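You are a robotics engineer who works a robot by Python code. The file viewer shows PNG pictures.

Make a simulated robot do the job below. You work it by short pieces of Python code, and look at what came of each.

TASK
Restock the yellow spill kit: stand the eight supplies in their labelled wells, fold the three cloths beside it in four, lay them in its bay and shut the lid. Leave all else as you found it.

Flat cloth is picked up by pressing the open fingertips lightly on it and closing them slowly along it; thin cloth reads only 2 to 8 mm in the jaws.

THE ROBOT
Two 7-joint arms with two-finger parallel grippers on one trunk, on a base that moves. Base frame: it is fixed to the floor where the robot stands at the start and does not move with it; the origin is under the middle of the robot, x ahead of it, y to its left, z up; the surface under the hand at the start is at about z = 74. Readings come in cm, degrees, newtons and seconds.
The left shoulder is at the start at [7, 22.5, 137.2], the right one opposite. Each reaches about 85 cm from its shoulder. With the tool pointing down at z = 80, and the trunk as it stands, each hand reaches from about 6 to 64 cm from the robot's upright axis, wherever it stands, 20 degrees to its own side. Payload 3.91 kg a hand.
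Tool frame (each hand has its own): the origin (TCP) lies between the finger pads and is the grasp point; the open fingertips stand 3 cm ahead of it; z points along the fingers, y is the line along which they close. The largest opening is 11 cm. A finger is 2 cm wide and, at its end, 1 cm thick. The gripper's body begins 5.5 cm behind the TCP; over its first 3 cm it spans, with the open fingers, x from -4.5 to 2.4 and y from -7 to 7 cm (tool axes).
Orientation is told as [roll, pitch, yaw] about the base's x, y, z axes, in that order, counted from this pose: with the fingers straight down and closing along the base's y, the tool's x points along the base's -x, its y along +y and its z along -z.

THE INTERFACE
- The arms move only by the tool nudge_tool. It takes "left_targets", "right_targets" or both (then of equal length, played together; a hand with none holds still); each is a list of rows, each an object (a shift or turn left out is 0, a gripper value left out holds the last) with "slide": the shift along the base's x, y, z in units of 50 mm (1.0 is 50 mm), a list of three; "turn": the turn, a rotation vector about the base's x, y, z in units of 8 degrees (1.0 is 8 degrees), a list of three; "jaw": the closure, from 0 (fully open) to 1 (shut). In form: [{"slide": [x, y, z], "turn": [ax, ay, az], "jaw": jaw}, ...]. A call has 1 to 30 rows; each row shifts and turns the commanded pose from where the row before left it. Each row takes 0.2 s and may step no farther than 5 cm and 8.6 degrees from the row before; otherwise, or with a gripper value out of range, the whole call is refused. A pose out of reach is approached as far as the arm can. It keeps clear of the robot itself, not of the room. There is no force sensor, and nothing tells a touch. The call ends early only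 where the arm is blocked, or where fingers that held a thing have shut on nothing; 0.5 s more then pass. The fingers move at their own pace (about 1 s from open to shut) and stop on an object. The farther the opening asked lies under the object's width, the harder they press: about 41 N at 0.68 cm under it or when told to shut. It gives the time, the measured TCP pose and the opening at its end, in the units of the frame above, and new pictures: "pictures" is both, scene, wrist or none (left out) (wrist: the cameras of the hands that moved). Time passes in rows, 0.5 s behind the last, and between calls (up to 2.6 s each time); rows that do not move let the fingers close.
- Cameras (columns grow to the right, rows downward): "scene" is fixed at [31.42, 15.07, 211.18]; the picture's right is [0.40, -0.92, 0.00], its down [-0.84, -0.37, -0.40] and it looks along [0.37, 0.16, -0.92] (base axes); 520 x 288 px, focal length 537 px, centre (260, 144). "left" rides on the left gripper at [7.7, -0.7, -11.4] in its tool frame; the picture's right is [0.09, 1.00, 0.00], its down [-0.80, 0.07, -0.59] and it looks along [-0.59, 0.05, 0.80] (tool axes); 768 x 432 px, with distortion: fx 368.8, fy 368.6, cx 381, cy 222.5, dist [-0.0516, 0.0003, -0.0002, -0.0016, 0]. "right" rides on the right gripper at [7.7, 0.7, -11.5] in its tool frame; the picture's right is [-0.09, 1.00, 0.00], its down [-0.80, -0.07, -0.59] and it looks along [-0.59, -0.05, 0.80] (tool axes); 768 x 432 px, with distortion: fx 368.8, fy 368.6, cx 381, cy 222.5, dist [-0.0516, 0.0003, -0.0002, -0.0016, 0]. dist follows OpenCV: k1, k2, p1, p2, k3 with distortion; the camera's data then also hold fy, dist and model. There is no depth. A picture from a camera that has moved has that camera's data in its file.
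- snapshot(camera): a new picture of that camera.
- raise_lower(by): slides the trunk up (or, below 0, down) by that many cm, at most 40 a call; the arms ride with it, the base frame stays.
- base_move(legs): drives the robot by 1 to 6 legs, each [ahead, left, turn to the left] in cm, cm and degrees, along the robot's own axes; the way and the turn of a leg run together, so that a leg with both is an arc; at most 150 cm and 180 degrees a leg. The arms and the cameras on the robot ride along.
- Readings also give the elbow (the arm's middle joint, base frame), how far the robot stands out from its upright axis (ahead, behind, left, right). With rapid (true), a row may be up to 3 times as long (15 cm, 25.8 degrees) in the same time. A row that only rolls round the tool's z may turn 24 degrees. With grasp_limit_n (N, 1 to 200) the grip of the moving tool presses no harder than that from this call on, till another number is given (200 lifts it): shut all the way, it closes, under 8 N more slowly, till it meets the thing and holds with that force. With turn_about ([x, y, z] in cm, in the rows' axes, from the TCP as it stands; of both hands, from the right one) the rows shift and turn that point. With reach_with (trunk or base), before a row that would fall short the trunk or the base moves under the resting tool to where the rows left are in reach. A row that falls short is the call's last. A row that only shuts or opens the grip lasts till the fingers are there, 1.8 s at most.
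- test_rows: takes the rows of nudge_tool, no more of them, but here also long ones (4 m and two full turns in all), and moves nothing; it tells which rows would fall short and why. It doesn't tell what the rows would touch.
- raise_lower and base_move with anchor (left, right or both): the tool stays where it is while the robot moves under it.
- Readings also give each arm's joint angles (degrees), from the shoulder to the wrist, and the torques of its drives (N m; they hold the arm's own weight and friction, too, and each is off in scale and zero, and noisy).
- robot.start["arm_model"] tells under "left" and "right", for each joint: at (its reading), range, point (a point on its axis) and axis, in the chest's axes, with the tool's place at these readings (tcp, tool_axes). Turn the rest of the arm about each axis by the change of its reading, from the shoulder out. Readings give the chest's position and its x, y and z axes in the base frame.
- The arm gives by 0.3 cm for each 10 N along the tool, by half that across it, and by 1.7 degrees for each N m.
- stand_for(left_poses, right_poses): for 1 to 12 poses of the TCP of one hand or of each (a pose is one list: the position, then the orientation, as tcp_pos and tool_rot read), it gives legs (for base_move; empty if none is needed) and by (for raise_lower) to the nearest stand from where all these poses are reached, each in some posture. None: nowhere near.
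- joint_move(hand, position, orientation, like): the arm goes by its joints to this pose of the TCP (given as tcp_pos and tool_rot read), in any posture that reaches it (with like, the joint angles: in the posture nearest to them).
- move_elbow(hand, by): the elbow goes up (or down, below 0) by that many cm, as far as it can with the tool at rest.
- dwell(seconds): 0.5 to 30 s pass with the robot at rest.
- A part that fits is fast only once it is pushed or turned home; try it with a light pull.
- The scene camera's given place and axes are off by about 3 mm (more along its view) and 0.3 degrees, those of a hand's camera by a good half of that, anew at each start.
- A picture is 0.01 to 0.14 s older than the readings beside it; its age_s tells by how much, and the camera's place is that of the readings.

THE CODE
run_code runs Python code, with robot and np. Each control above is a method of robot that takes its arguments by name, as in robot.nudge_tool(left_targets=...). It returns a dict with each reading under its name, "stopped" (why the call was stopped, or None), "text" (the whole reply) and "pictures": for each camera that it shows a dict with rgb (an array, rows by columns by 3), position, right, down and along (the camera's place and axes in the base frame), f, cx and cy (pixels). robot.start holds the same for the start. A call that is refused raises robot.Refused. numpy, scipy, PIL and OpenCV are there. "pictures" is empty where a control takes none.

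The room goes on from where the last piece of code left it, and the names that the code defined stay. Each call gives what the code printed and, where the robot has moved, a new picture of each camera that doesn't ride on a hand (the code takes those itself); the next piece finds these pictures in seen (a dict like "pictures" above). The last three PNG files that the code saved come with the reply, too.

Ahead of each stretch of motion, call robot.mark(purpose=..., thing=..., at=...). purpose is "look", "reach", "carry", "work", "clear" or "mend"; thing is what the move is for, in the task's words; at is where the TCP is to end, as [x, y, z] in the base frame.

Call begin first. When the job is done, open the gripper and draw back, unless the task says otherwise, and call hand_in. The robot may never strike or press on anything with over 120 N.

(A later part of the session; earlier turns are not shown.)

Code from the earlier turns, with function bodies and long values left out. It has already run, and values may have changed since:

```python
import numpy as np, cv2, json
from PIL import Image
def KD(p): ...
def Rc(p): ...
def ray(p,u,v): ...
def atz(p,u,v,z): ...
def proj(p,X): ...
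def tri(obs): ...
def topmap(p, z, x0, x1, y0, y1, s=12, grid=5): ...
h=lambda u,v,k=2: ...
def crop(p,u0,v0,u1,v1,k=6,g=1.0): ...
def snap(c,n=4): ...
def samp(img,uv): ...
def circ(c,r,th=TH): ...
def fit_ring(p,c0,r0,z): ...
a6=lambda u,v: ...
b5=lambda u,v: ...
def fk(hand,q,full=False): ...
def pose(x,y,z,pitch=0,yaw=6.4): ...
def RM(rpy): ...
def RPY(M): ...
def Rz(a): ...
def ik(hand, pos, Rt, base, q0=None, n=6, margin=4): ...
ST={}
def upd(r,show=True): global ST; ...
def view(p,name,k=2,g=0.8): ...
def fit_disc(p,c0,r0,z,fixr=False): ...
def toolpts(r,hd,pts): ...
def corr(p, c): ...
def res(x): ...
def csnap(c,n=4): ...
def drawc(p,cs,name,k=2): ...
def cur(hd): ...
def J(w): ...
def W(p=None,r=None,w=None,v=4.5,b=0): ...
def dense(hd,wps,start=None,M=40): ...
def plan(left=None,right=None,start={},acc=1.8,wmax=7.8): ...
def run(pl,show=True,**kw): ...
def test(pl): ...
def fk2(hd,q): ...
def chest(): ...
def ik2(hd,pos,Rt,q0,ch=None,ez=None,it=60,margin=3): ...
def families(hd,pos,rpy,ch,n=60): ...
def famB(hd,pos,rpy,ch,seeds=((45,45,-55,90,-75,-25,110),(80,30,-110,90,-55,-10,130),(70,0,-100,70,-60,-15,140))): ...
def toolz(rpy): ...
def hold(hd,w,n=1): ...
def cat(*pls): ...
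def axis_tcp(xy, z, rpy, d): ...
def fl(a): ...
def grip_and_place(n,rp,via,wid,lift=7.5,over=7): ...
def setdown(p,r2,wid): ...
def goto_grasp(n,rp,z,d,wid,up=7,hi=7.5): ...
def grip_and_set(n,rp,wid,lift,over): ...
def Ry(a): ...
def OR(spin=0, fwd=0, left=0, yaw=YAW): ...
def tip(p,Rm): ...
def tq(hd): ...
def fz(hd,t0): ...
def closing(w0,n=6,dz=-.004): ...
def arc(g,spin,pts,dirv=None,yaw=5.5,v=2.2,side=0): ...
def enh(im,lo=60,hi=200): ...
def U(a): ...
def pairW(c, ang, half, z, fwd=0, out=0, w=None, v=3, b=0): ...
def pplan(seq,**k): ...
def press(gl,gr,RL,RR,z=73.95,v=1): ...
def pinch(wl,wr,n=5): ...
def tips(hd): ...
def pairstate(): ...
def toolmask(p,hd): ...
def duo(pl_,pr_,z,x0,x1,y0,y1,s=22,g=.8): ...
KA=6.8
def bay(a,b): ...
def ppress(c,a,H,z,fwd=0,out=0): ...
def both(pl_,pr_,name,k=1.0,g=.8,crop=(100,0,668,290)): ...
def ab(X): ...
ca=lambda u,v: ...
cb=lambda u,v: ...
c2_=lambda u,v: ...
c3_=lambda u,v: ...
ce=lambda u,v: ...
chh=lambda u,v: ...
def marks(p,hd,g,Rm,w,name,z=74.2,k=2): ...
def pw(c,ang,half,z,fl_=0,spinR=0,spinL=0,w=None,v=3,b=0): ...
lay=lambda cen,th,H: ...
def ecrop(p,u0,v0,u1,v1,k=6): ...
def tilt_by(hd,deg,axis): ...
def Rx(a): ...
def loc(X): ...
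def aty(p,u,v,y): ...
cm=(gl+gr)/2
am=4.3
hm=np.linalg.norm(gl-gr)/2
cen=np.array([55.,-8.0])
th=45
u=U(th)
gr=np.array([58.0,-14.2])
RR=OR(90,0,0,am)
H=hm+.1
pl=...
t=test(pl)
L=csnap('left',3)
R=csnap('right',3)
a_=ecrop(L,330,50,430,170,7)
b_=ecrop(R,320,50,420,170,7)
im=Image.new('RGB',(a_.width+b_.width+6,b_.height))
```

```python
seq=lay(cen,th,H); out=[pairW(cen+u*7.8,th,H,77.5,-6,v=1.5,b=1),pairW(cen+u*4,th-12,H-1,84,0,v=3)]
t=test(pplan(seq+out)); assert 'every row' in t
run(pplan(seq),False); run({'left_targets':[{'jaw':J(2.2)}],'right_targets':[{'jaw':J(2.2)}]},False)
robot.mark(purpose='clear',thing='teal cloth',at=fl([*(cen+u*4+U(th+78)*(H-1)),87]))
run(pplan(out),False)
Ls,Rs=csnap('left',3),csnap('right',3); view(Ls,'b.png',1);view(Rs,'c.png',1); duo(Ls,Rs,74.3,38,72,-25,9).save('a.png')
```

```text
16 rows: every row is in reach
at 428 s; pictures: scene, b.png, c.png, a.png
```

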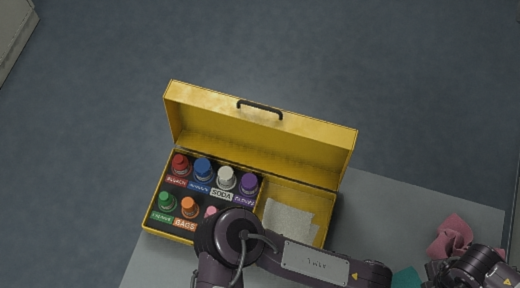

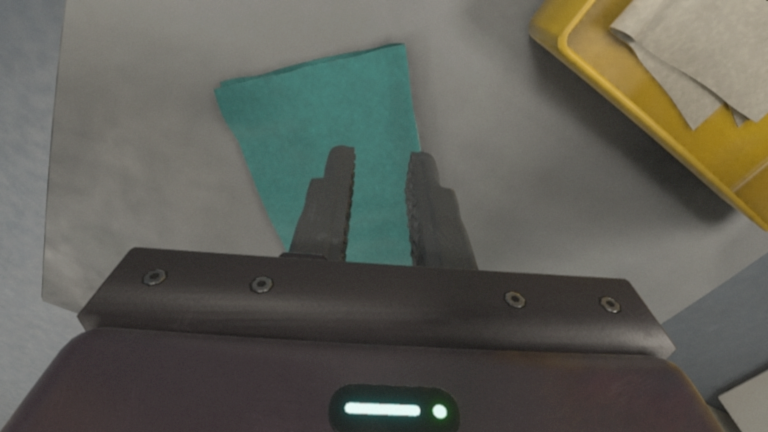

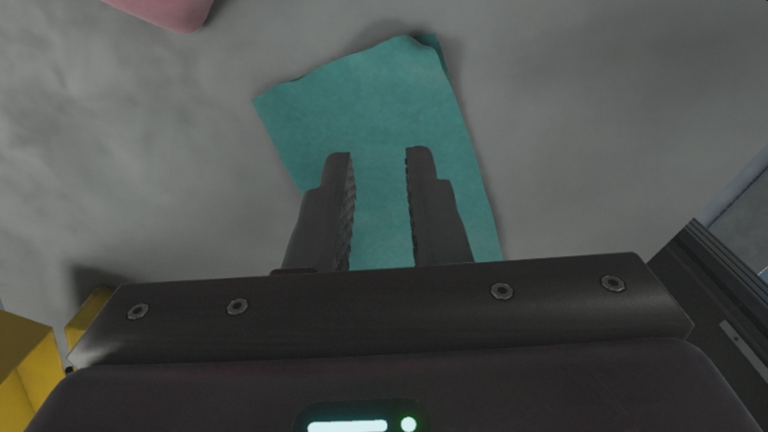

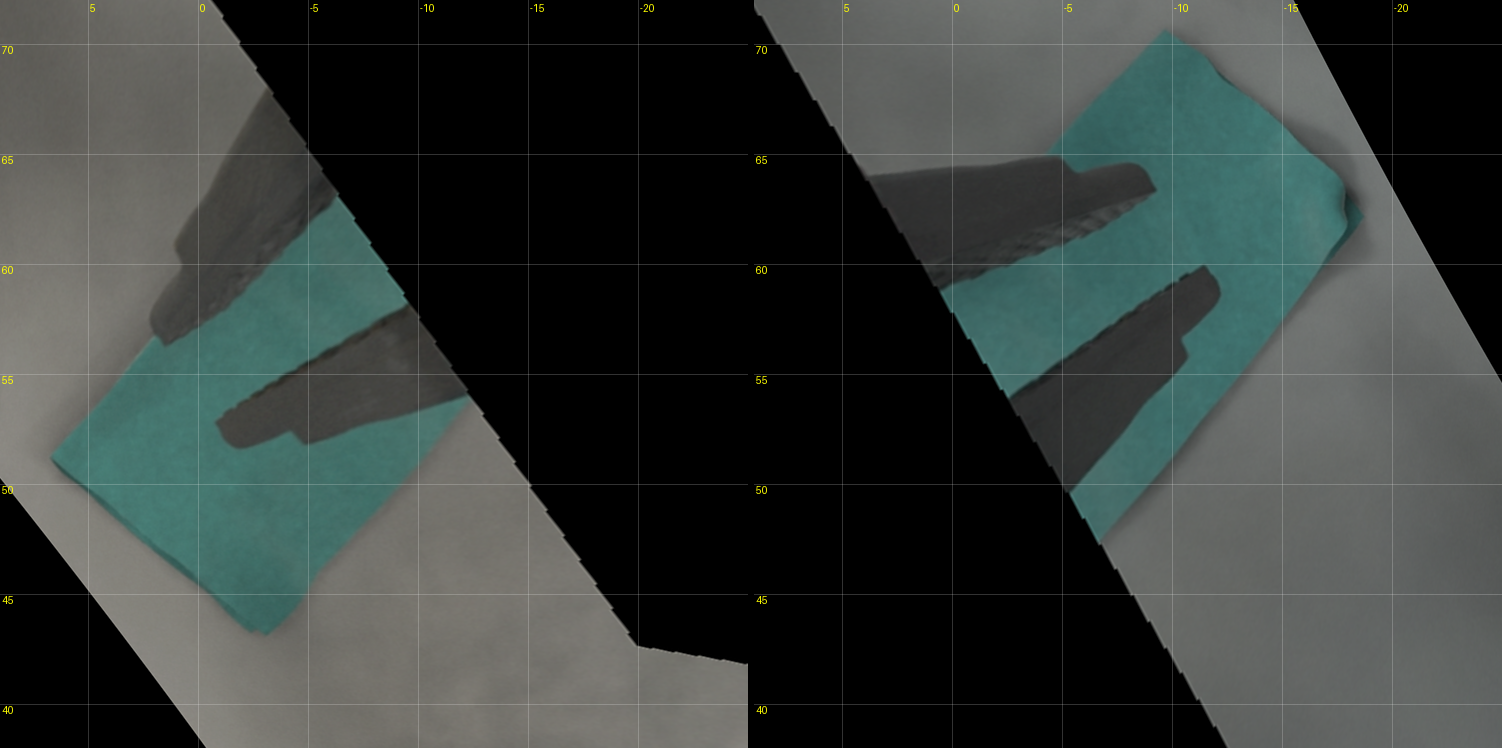

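```python
sp=np.array([60.85,-1.5]); op=np.array([52.65,-11.25]); d=(sp-op); wd=np.linalg.norm(d); d/=wd; a2=np.degrees(np.arctan2(d[1],d[0]))-90
pl_,pr_=sp-d*1.45,op+d*2.5; c2=(pl_+pr_)/2; H2=np.linalg.norm(pl_-pr_)/2; print(wd,a2,c2,H2)
robot.mark(purpose='work',thing='teal cloth',at=fl([*pl_,77.2]))
seq=[pairW(c2+[1,.5],-5,7.3,81.5,0,3,5.8,v=4,b=3),pairW(c2,a2,H2,78,0,4.5,b=1.5),pairW(c2,a2,H2,75.3,0,4.5,v=1.5)]
t=test(pplan(seq+[pairW(c2,a2,H2,74,0,4),pairW(c2,a2,H2,89,0,9),pairW(c2+[0,4],KA,H2,93.5,12,10)])); assert 'every row' in t
run(pplan(seq),False); ppress(c2,a2,H2,74.0,0,4.5)
L,R=csnap('left',2),csnap('right',2); both(L,R,'a.png')
pinch(5.8,5.8,7)
L,R=csnap('left',2),csnap('right',2); both(L,R,'b.png')
```

```text
12.739799841441782 -40.064695966572884 [57.09 -5.97] 4.394899920720889
26 rows: every row is in reach
press [(array([59.87, -2.62, 74.29]), 5.1), (array([54.23, -9.34, 74.32]), 7.8)] None
pinch 0.31 0.44 5.1 None
at 437 s; pictures: scene, a.png, b.png
```

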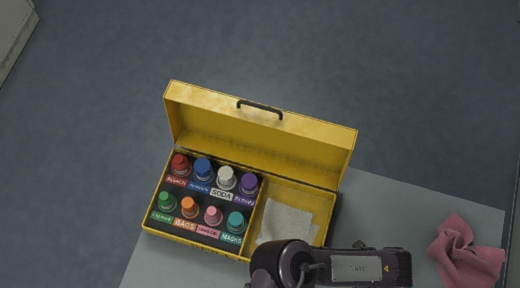

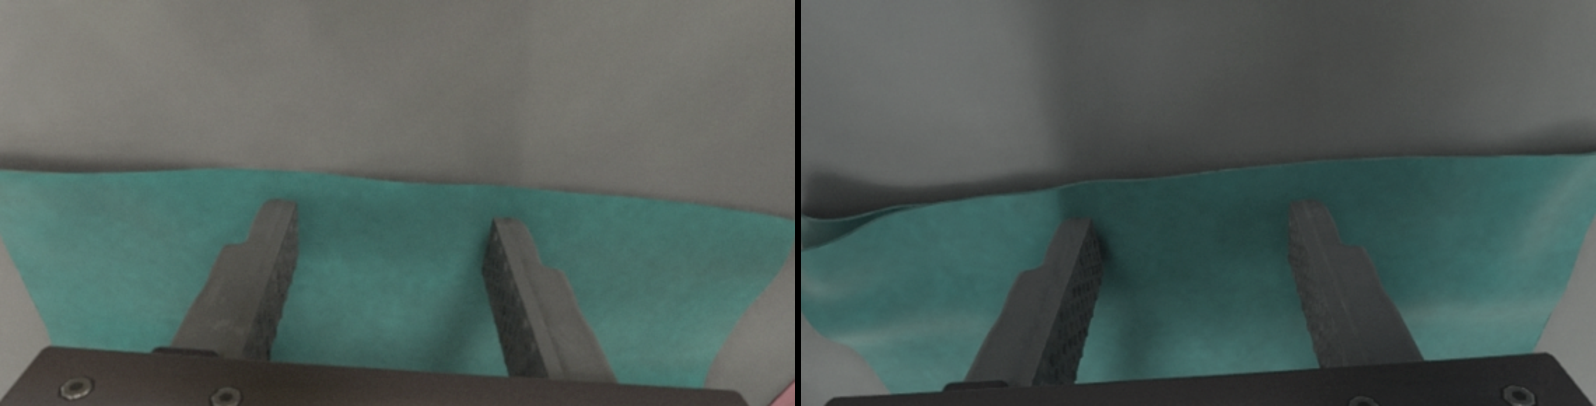

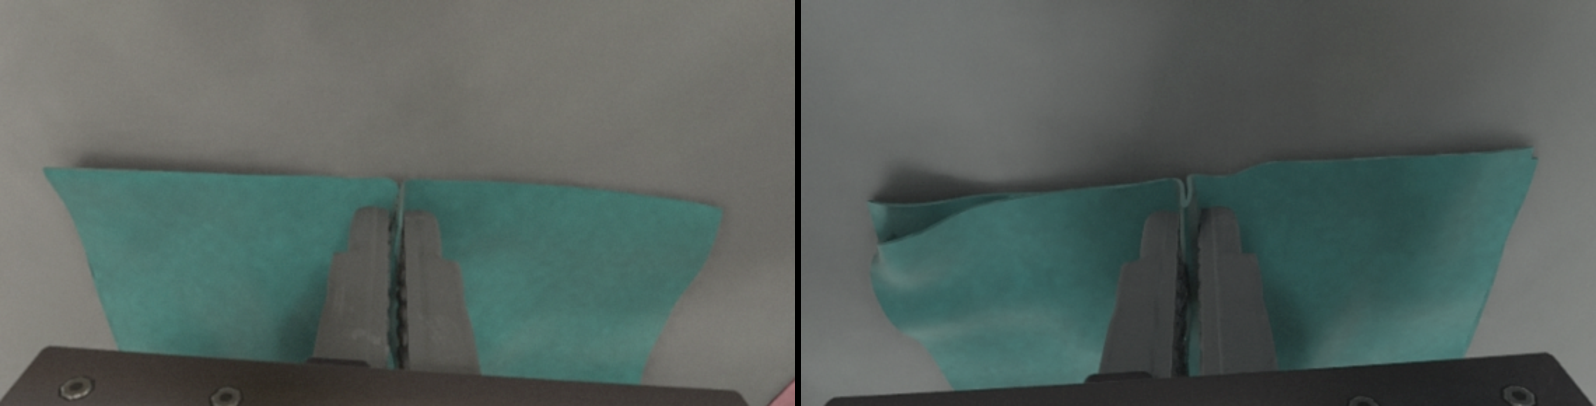

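```python
robot.mark(purpose='work',thing='teal cloth',at=fl([*pl_,92]))
pl=pplan([pairW(c2,a2,H2,74.7,0,4.5,0,v=.4),pairW(c2,a2,H2+.05,80,0,6,v=2)]); run(pl,False); print(ST['left_opening'],ST['right_opening'])
L,R=csnap('left',2),csnap('right',2); both(L,R,'a.png'); ecrop(R,280,60,480,200,6).save('b.png')
```

```text
0.31 0.44
at 439 s; pictures: scene, a.png, b.png
```

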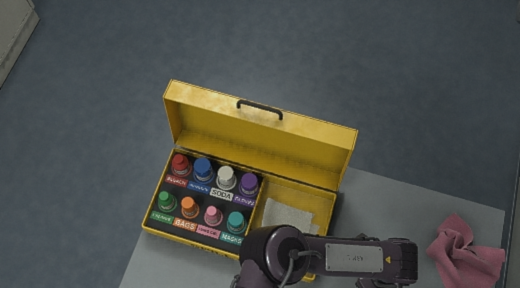

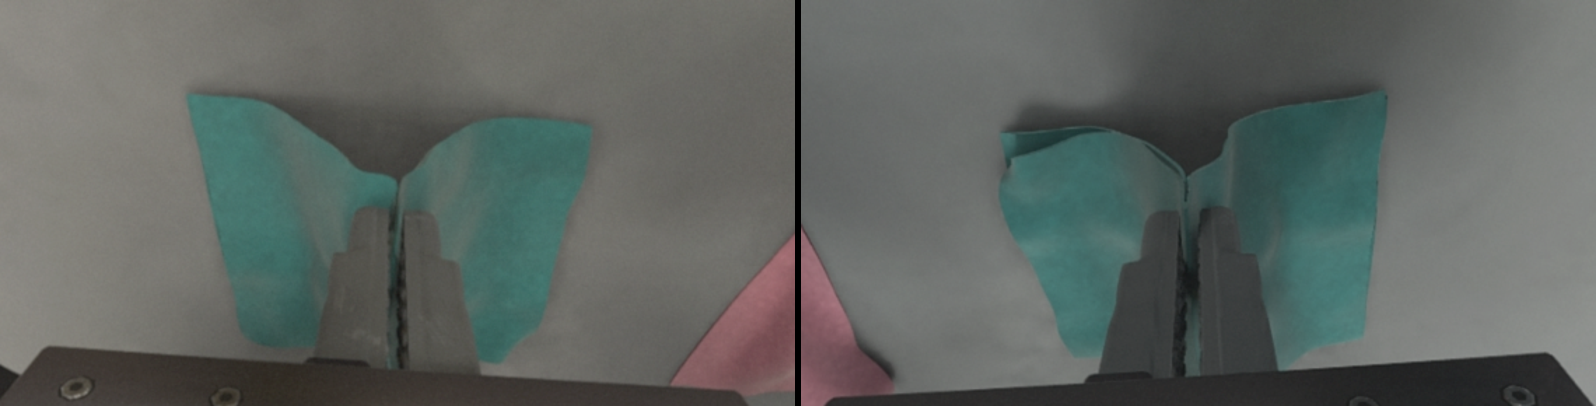

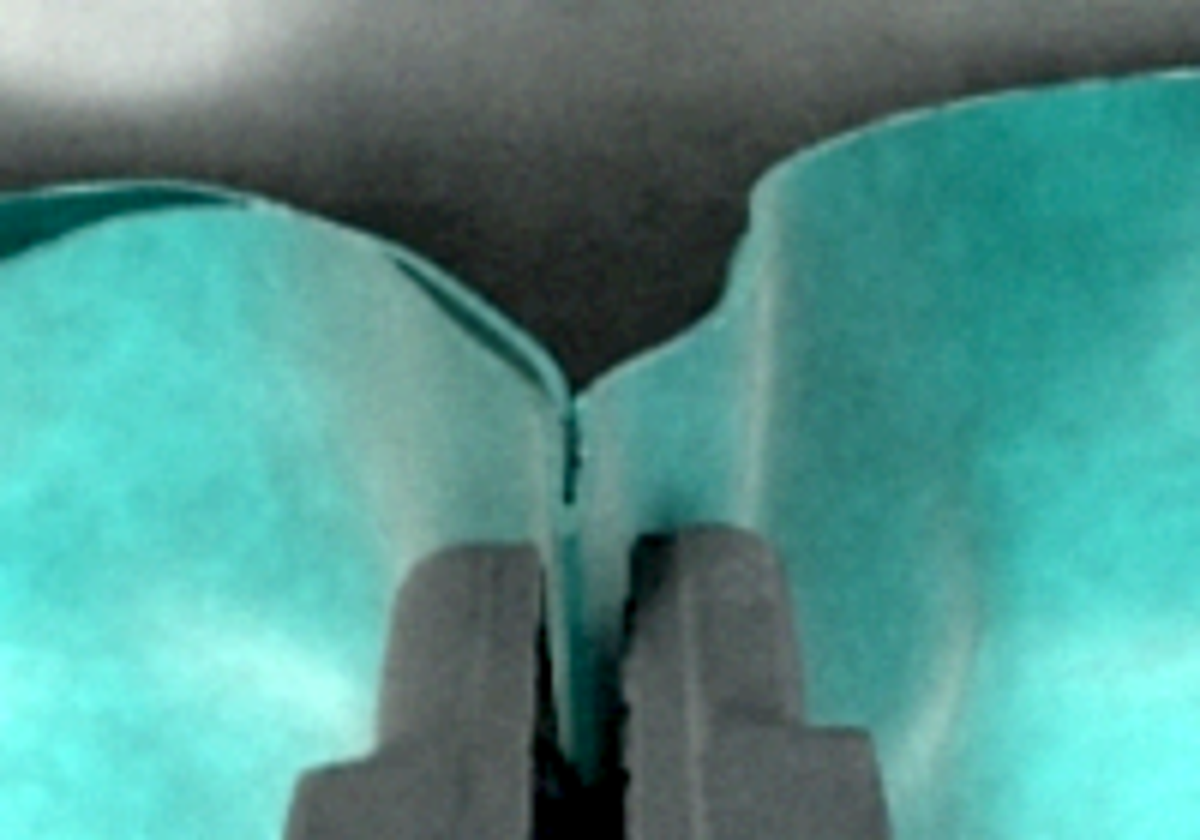

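```python
robot.mark(purpose='carry',thing='teal cloth',at=fl([*bay(6,9.5),79]))
pl=pplan([pairW(c2,a2,H2+.1,89,0,9,v=3,b=3),pairW(c2+[0,1.5],(a2+KA)/2,H2+.1,92.5,5,10,v=3,b=2),pairW(c2+[2,4],KA,H2+.1,93.5,12,10,v=3)]); t=test(pl); assert 'every row' in t
run(pl,False); print(ST['left_opening'],ST['right_opening'])
assert min(ST['left_opening'],ST['right_opening'])>.28
upd(robot.base_move(legs=[[0,9,0]]),False); print(ST['robot x, y, heading'])
pl=pplan([pairW(bay(18,9.5),KA,H2+.1,92.5,22,10,v=3)]); t=test(pl); assert 'every row' in t
run(pl,False); Lt,Rt=csnap('left',2),csnap('right',2); view(Lt,'b.png');view(Rt,'c.png')
```

```text
12 rows: every row is in reach
0.31 0.44
[13.17, 4.54, 6.6]
9 rows: every row is in reach
at 446 s; pictures: scene, b.png, c.png
```

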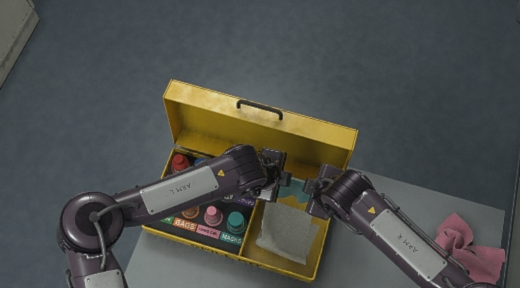

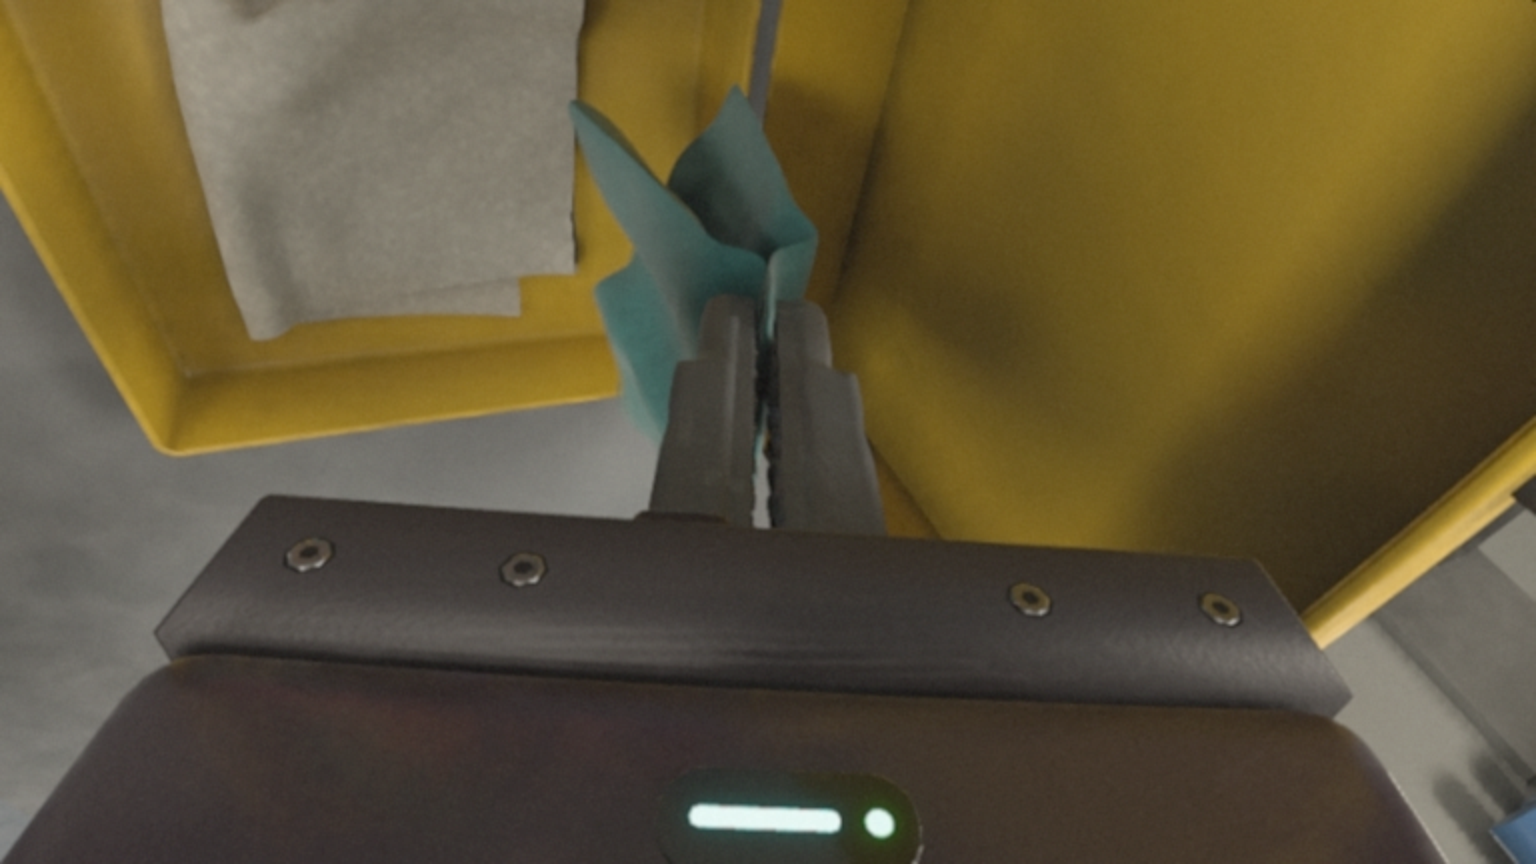

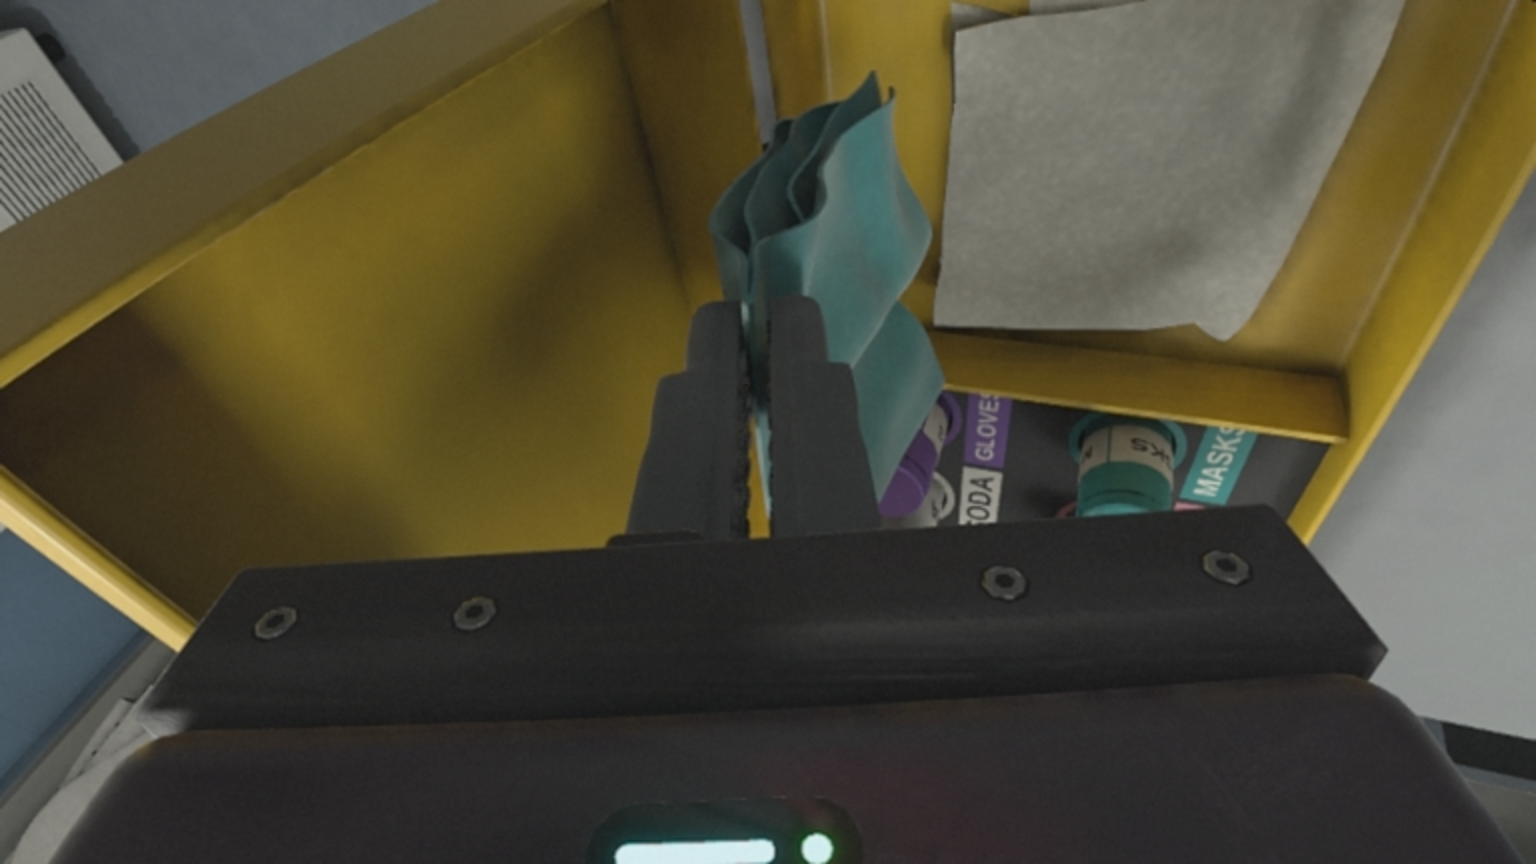

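```python
Lt,Rt=csnap('left',3),csnap('right',3); both(Lt,Rt,'a.png',crop=(200,0,560,290),k=1.5)
for nm,a_,b_ in(('nearL',(287,51),(472,191)),):
    X,e_=tri([(Lt,*a_),(Rt,*b_)]); print(nm,ab(X),X[2],e_)
for nm,p,uv in(('nearL',Lt,(287,51)),('farL',Lt,(368,44)),('nearR',Rt,(446,45)),('inR',Rt,(437,36)),('farR',Rt,(390,61))):
    print(nm,[np.round(ab(atz(p,*uv,z)),1) for z in(82,83,84)])
print(ab(tips('left')),ab(tips('right')),tips('left'))
for uv in[(287,137),(128,168),(292,20)]: print('white',ab(atz(Lt,*uv,75)))
```

```text
nearL [15.52 14.91 82.38] 82.38256949091051 [array([-1.5, -0.1]), array([-1.1, -0. ])]
nearL [array([15.7, 14.7, 82. ]), array([15.5, 15.2, 83. ]), array([15.3, 15.6, 84. ])]
farL [array([20.7, 15.2, 82. ]), array([20.3, 15.6, 83. ]), array([19.9, 16. , 84. ])]
nearR [array([17.3,  3.9, 82. ]), array([17. ,  3.5, 83. ]), array([16.8,  3.1, 84. ])]
inR [array([17.8,  3.4, 82. ]), array([17.5,  3. , 83. ]), array([17.3,  2.7, 84. ])]
farR [array([21. ,  4.9, 82. ]), array([20.6,  4.5, 83. ]), array([20.1,  4.1, 84. ])]
[18.03 13.88 92.56] [17.92  5.13 92.5 ] [72.96 27.97 92.56]
white [16.63  3.97 75.  ]
white [ 3.18  2.24 75.  ]
white [17.27 14.16 75.  ]
at 446 s; pictures: a.png
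```

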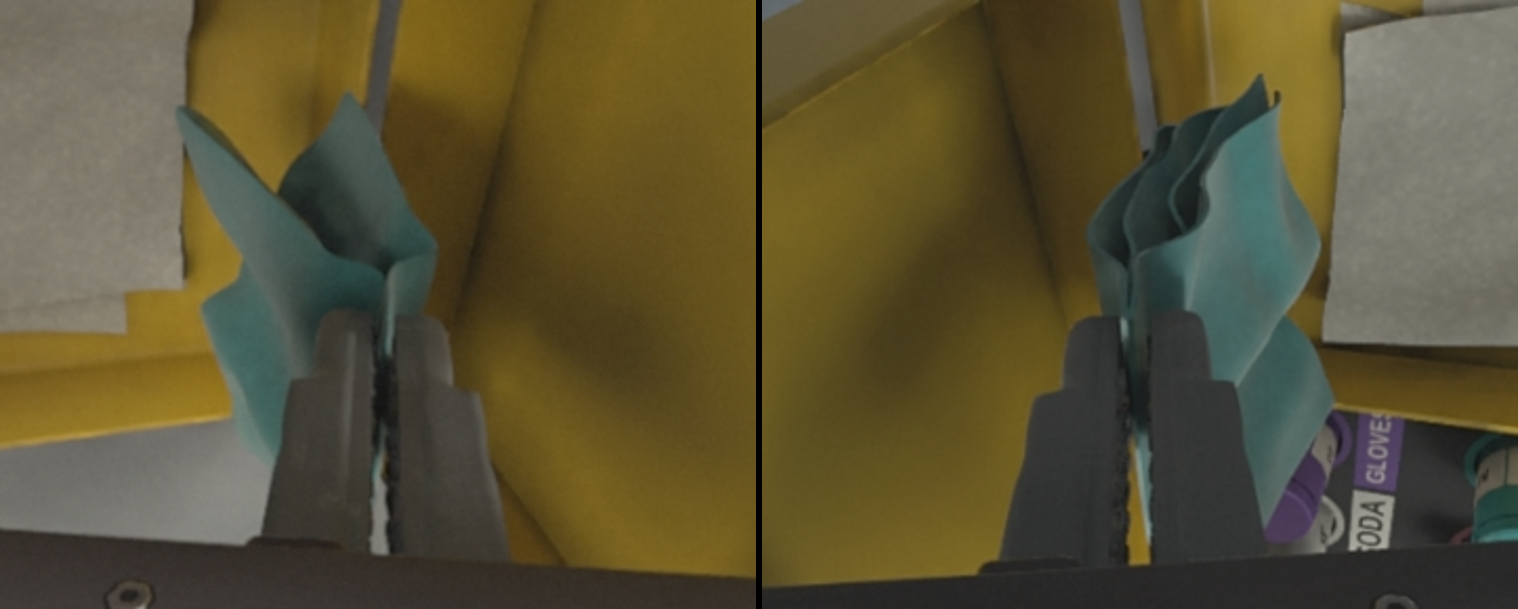

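```python
B_=9.4; Hh=H2+.1
seq=[pairW(bay(19.9,B_),KA,Hh,89,28,10,v=2.5,b=1.5),pairW(bay(19.7,B_),KA,Hh,85.9,28,10,v=2,b=.8),pairW(bay(15.8,B_),KA,Hh,85.2,26,10,v=2,b=1.5),pairW(bay(11.5,B_),KA,Hh,83,24,10,v=2,b=2),pairW(bay(7,B_),KA,Hh+.05,78.0,21,9,v=2,b=1),pairW(bay(5.6,B_),KA,Hh+.05,76.4,19,9,v=1.5)]
pl=pplan(seq); t=test(pl); assert 'every row' in t
run(pl,False); view(csnap('left',2),'b.png');view(csnap('right',2),'c.png')
```

```text
13 rows: every row is in reach
at 449 s; pictures: scene, b.png, c.png
```

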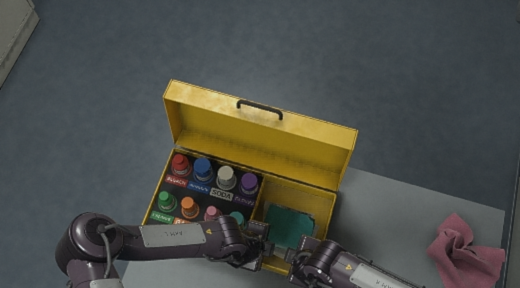

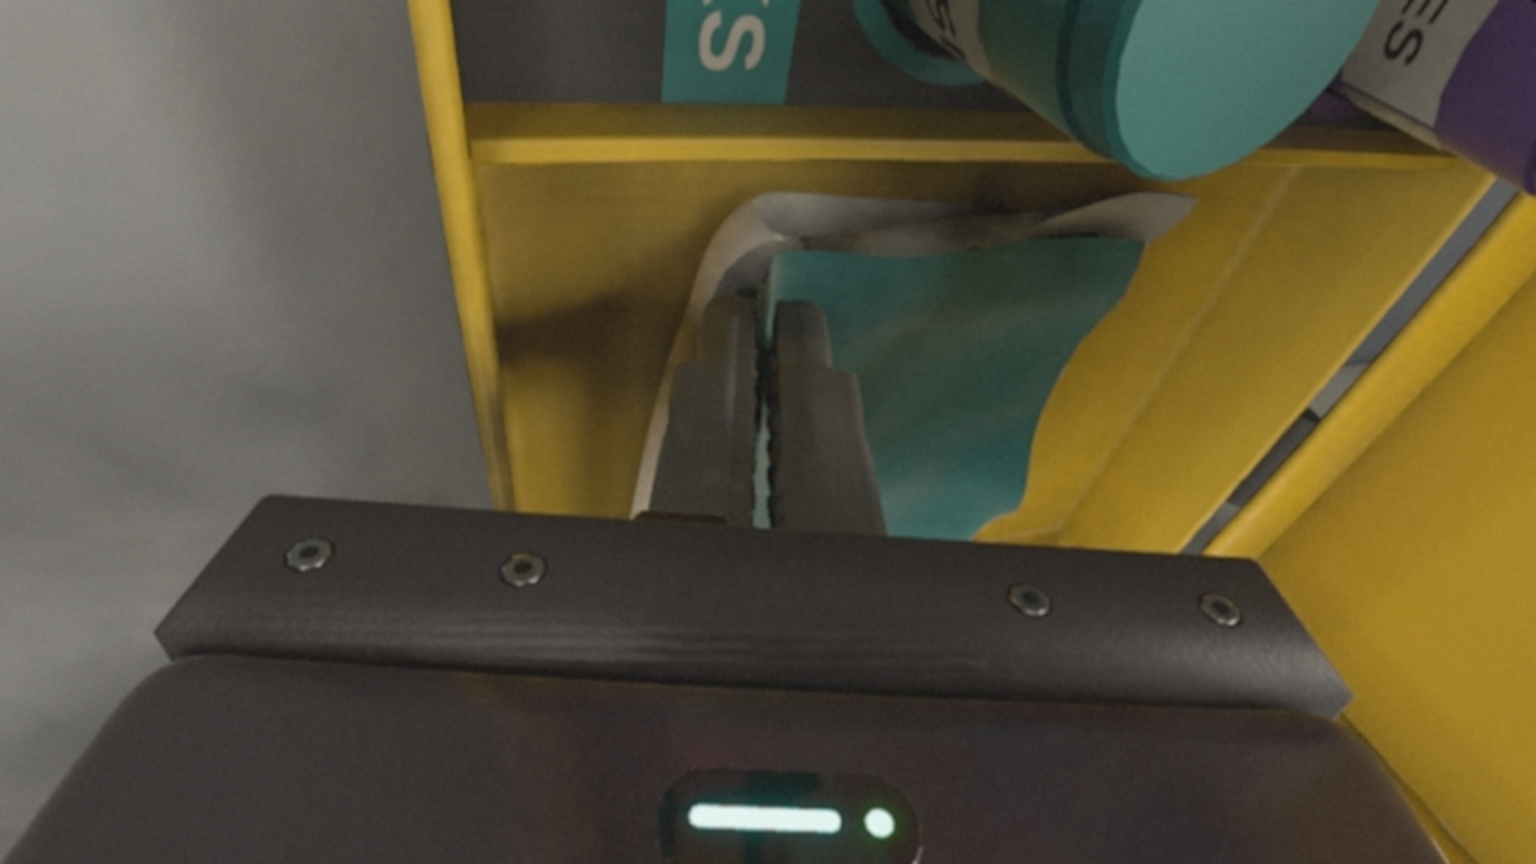

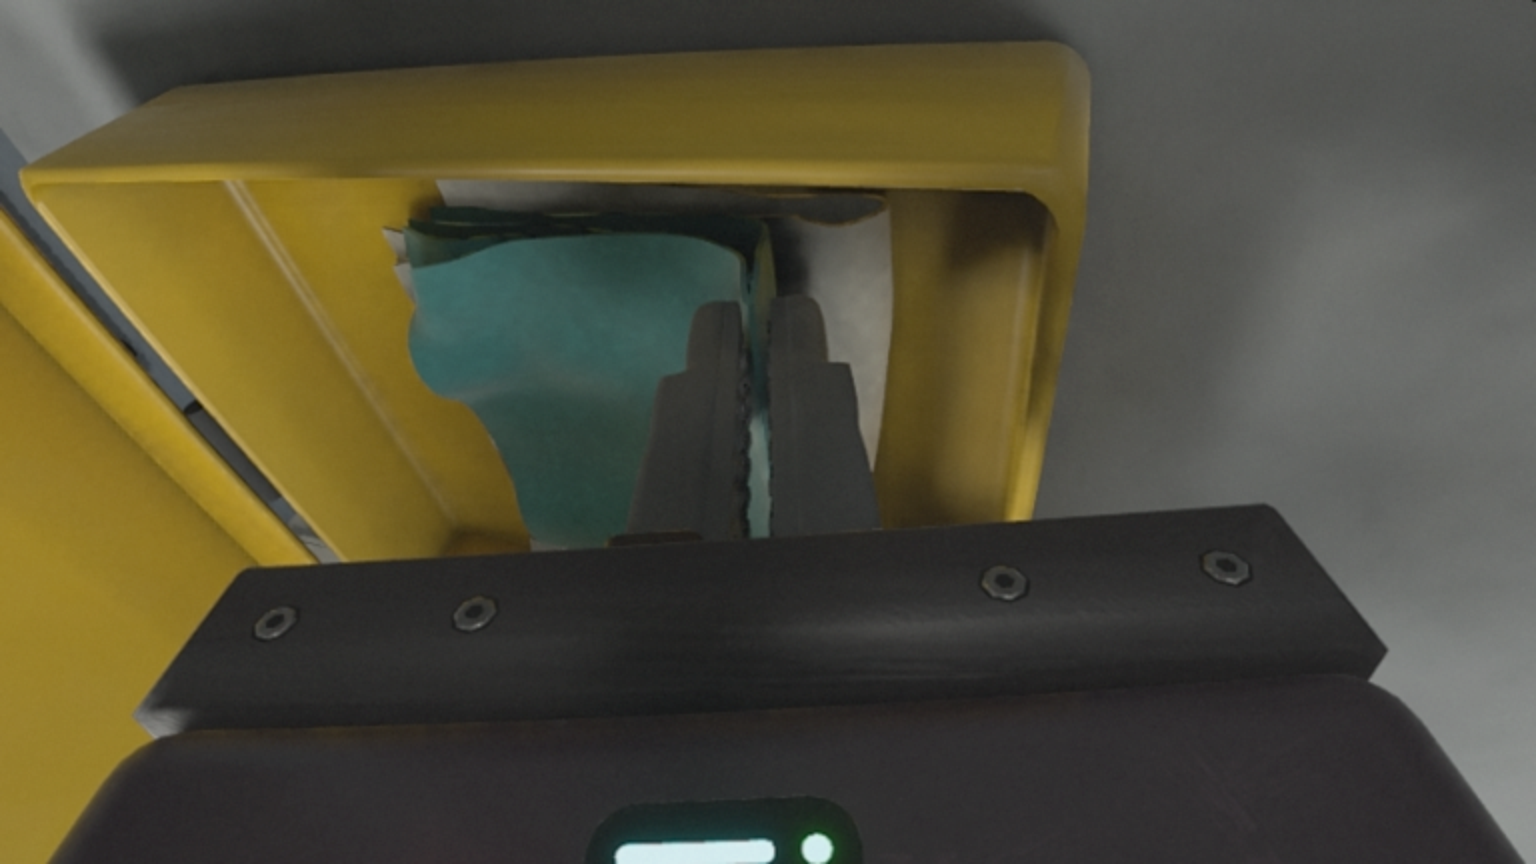

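```python
robot.mark(purpose='clear',thing='teal cloth',at=fl([*bay(7,B_-1),89]))
run({'left_targets':[{'jaw':J(2.0)}],'right_targets':[{'jaw':J(2.0)}]},False)
pl=pplan([pairW(bay(3.9,B_),KA,H2+.3,78.2,17,9,v=1.5,b=1),pairW(bay(7,B_-1),KA,8,86,5,3,v=3)]); t=test(pl); assert 'every row' in t
run(pl,False); Lk,Rk=csnap('left',3),csnap('right',3); view(Lk,'b.png');view(Rk,'c.png')
```

```text
6 rows: every row is in reach
at 453 s; pictures: scene, b.png, c.png
```

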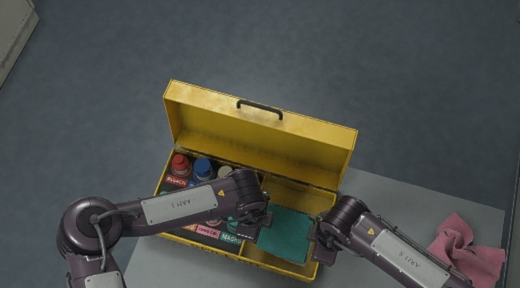

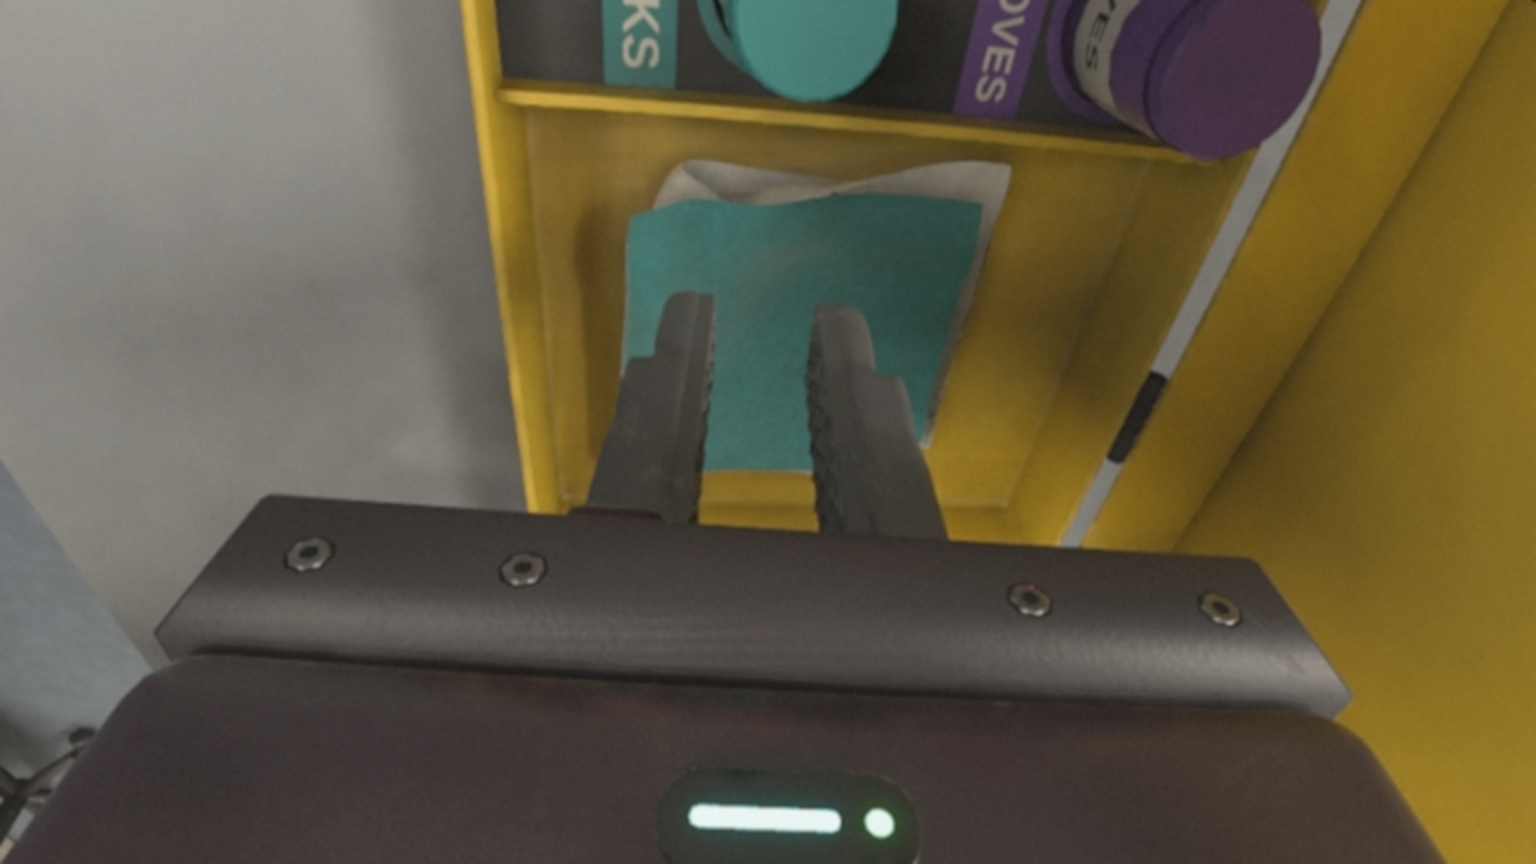

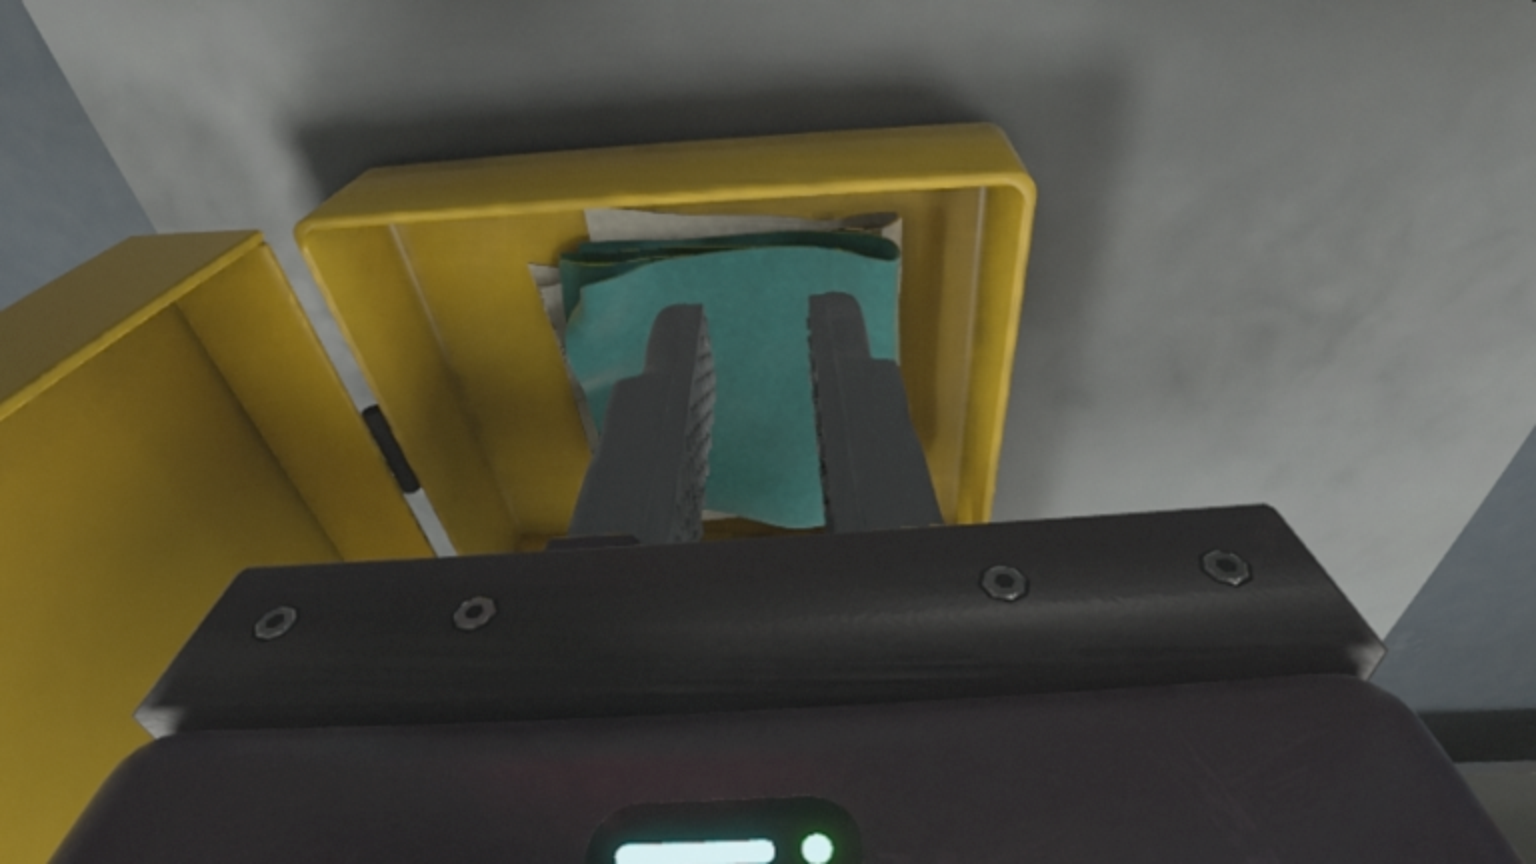

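```python
robot.mark(purpose='reach',thing='pink cloth',at=[67,-23,90.0])
upd(robot.base_move(legs=[[0.5,-13,0]]),False); print(ST['robot x, y, heading'],tips('left'),tips('right'))
RR=OR(0,8,0,5); RL=OR(-90,0,-10,0)
pl=plan(right=[W(tip([69,-23,88],RR),RR,3.6)],left=[W(tip([62,0,90],RL),RL,4)]); t=test(pl); assert 'every row' in t
run(pl,False); print({k:np.round(v,1) for k,v in ST.items() if 'elbow' in k or 'joint a' in k})
L,R,S=csnap('left',3),csnap('right',3),csnap('scene',4); view(R,'a.png'); view(L,'b.png'); topmap(S,74.5,58,94,-38,-6,s=25).save('c.png')
```

```text
[14.91, -8.89, 6.3] [63.69 16.07 86.05] [65.48  0.27 86.  ]
14 rows: every row is in reach
{'left_joint angles': array([  92.6,   23.9, -108.2,   93.1,  -63.9,    5.7,   63.4]), 'left_elbow': array([ 46.3,  27.9, 127.7]), 'right_joint angles': array([ 81.3,  43.3, -95.8,  93. , -73.3, -13. , 139.4]), 'right_elbow': array([ 49.1, -46.8, 123.3])}
at 458 s; pictures: scene, a.png, b.png, c.png
```

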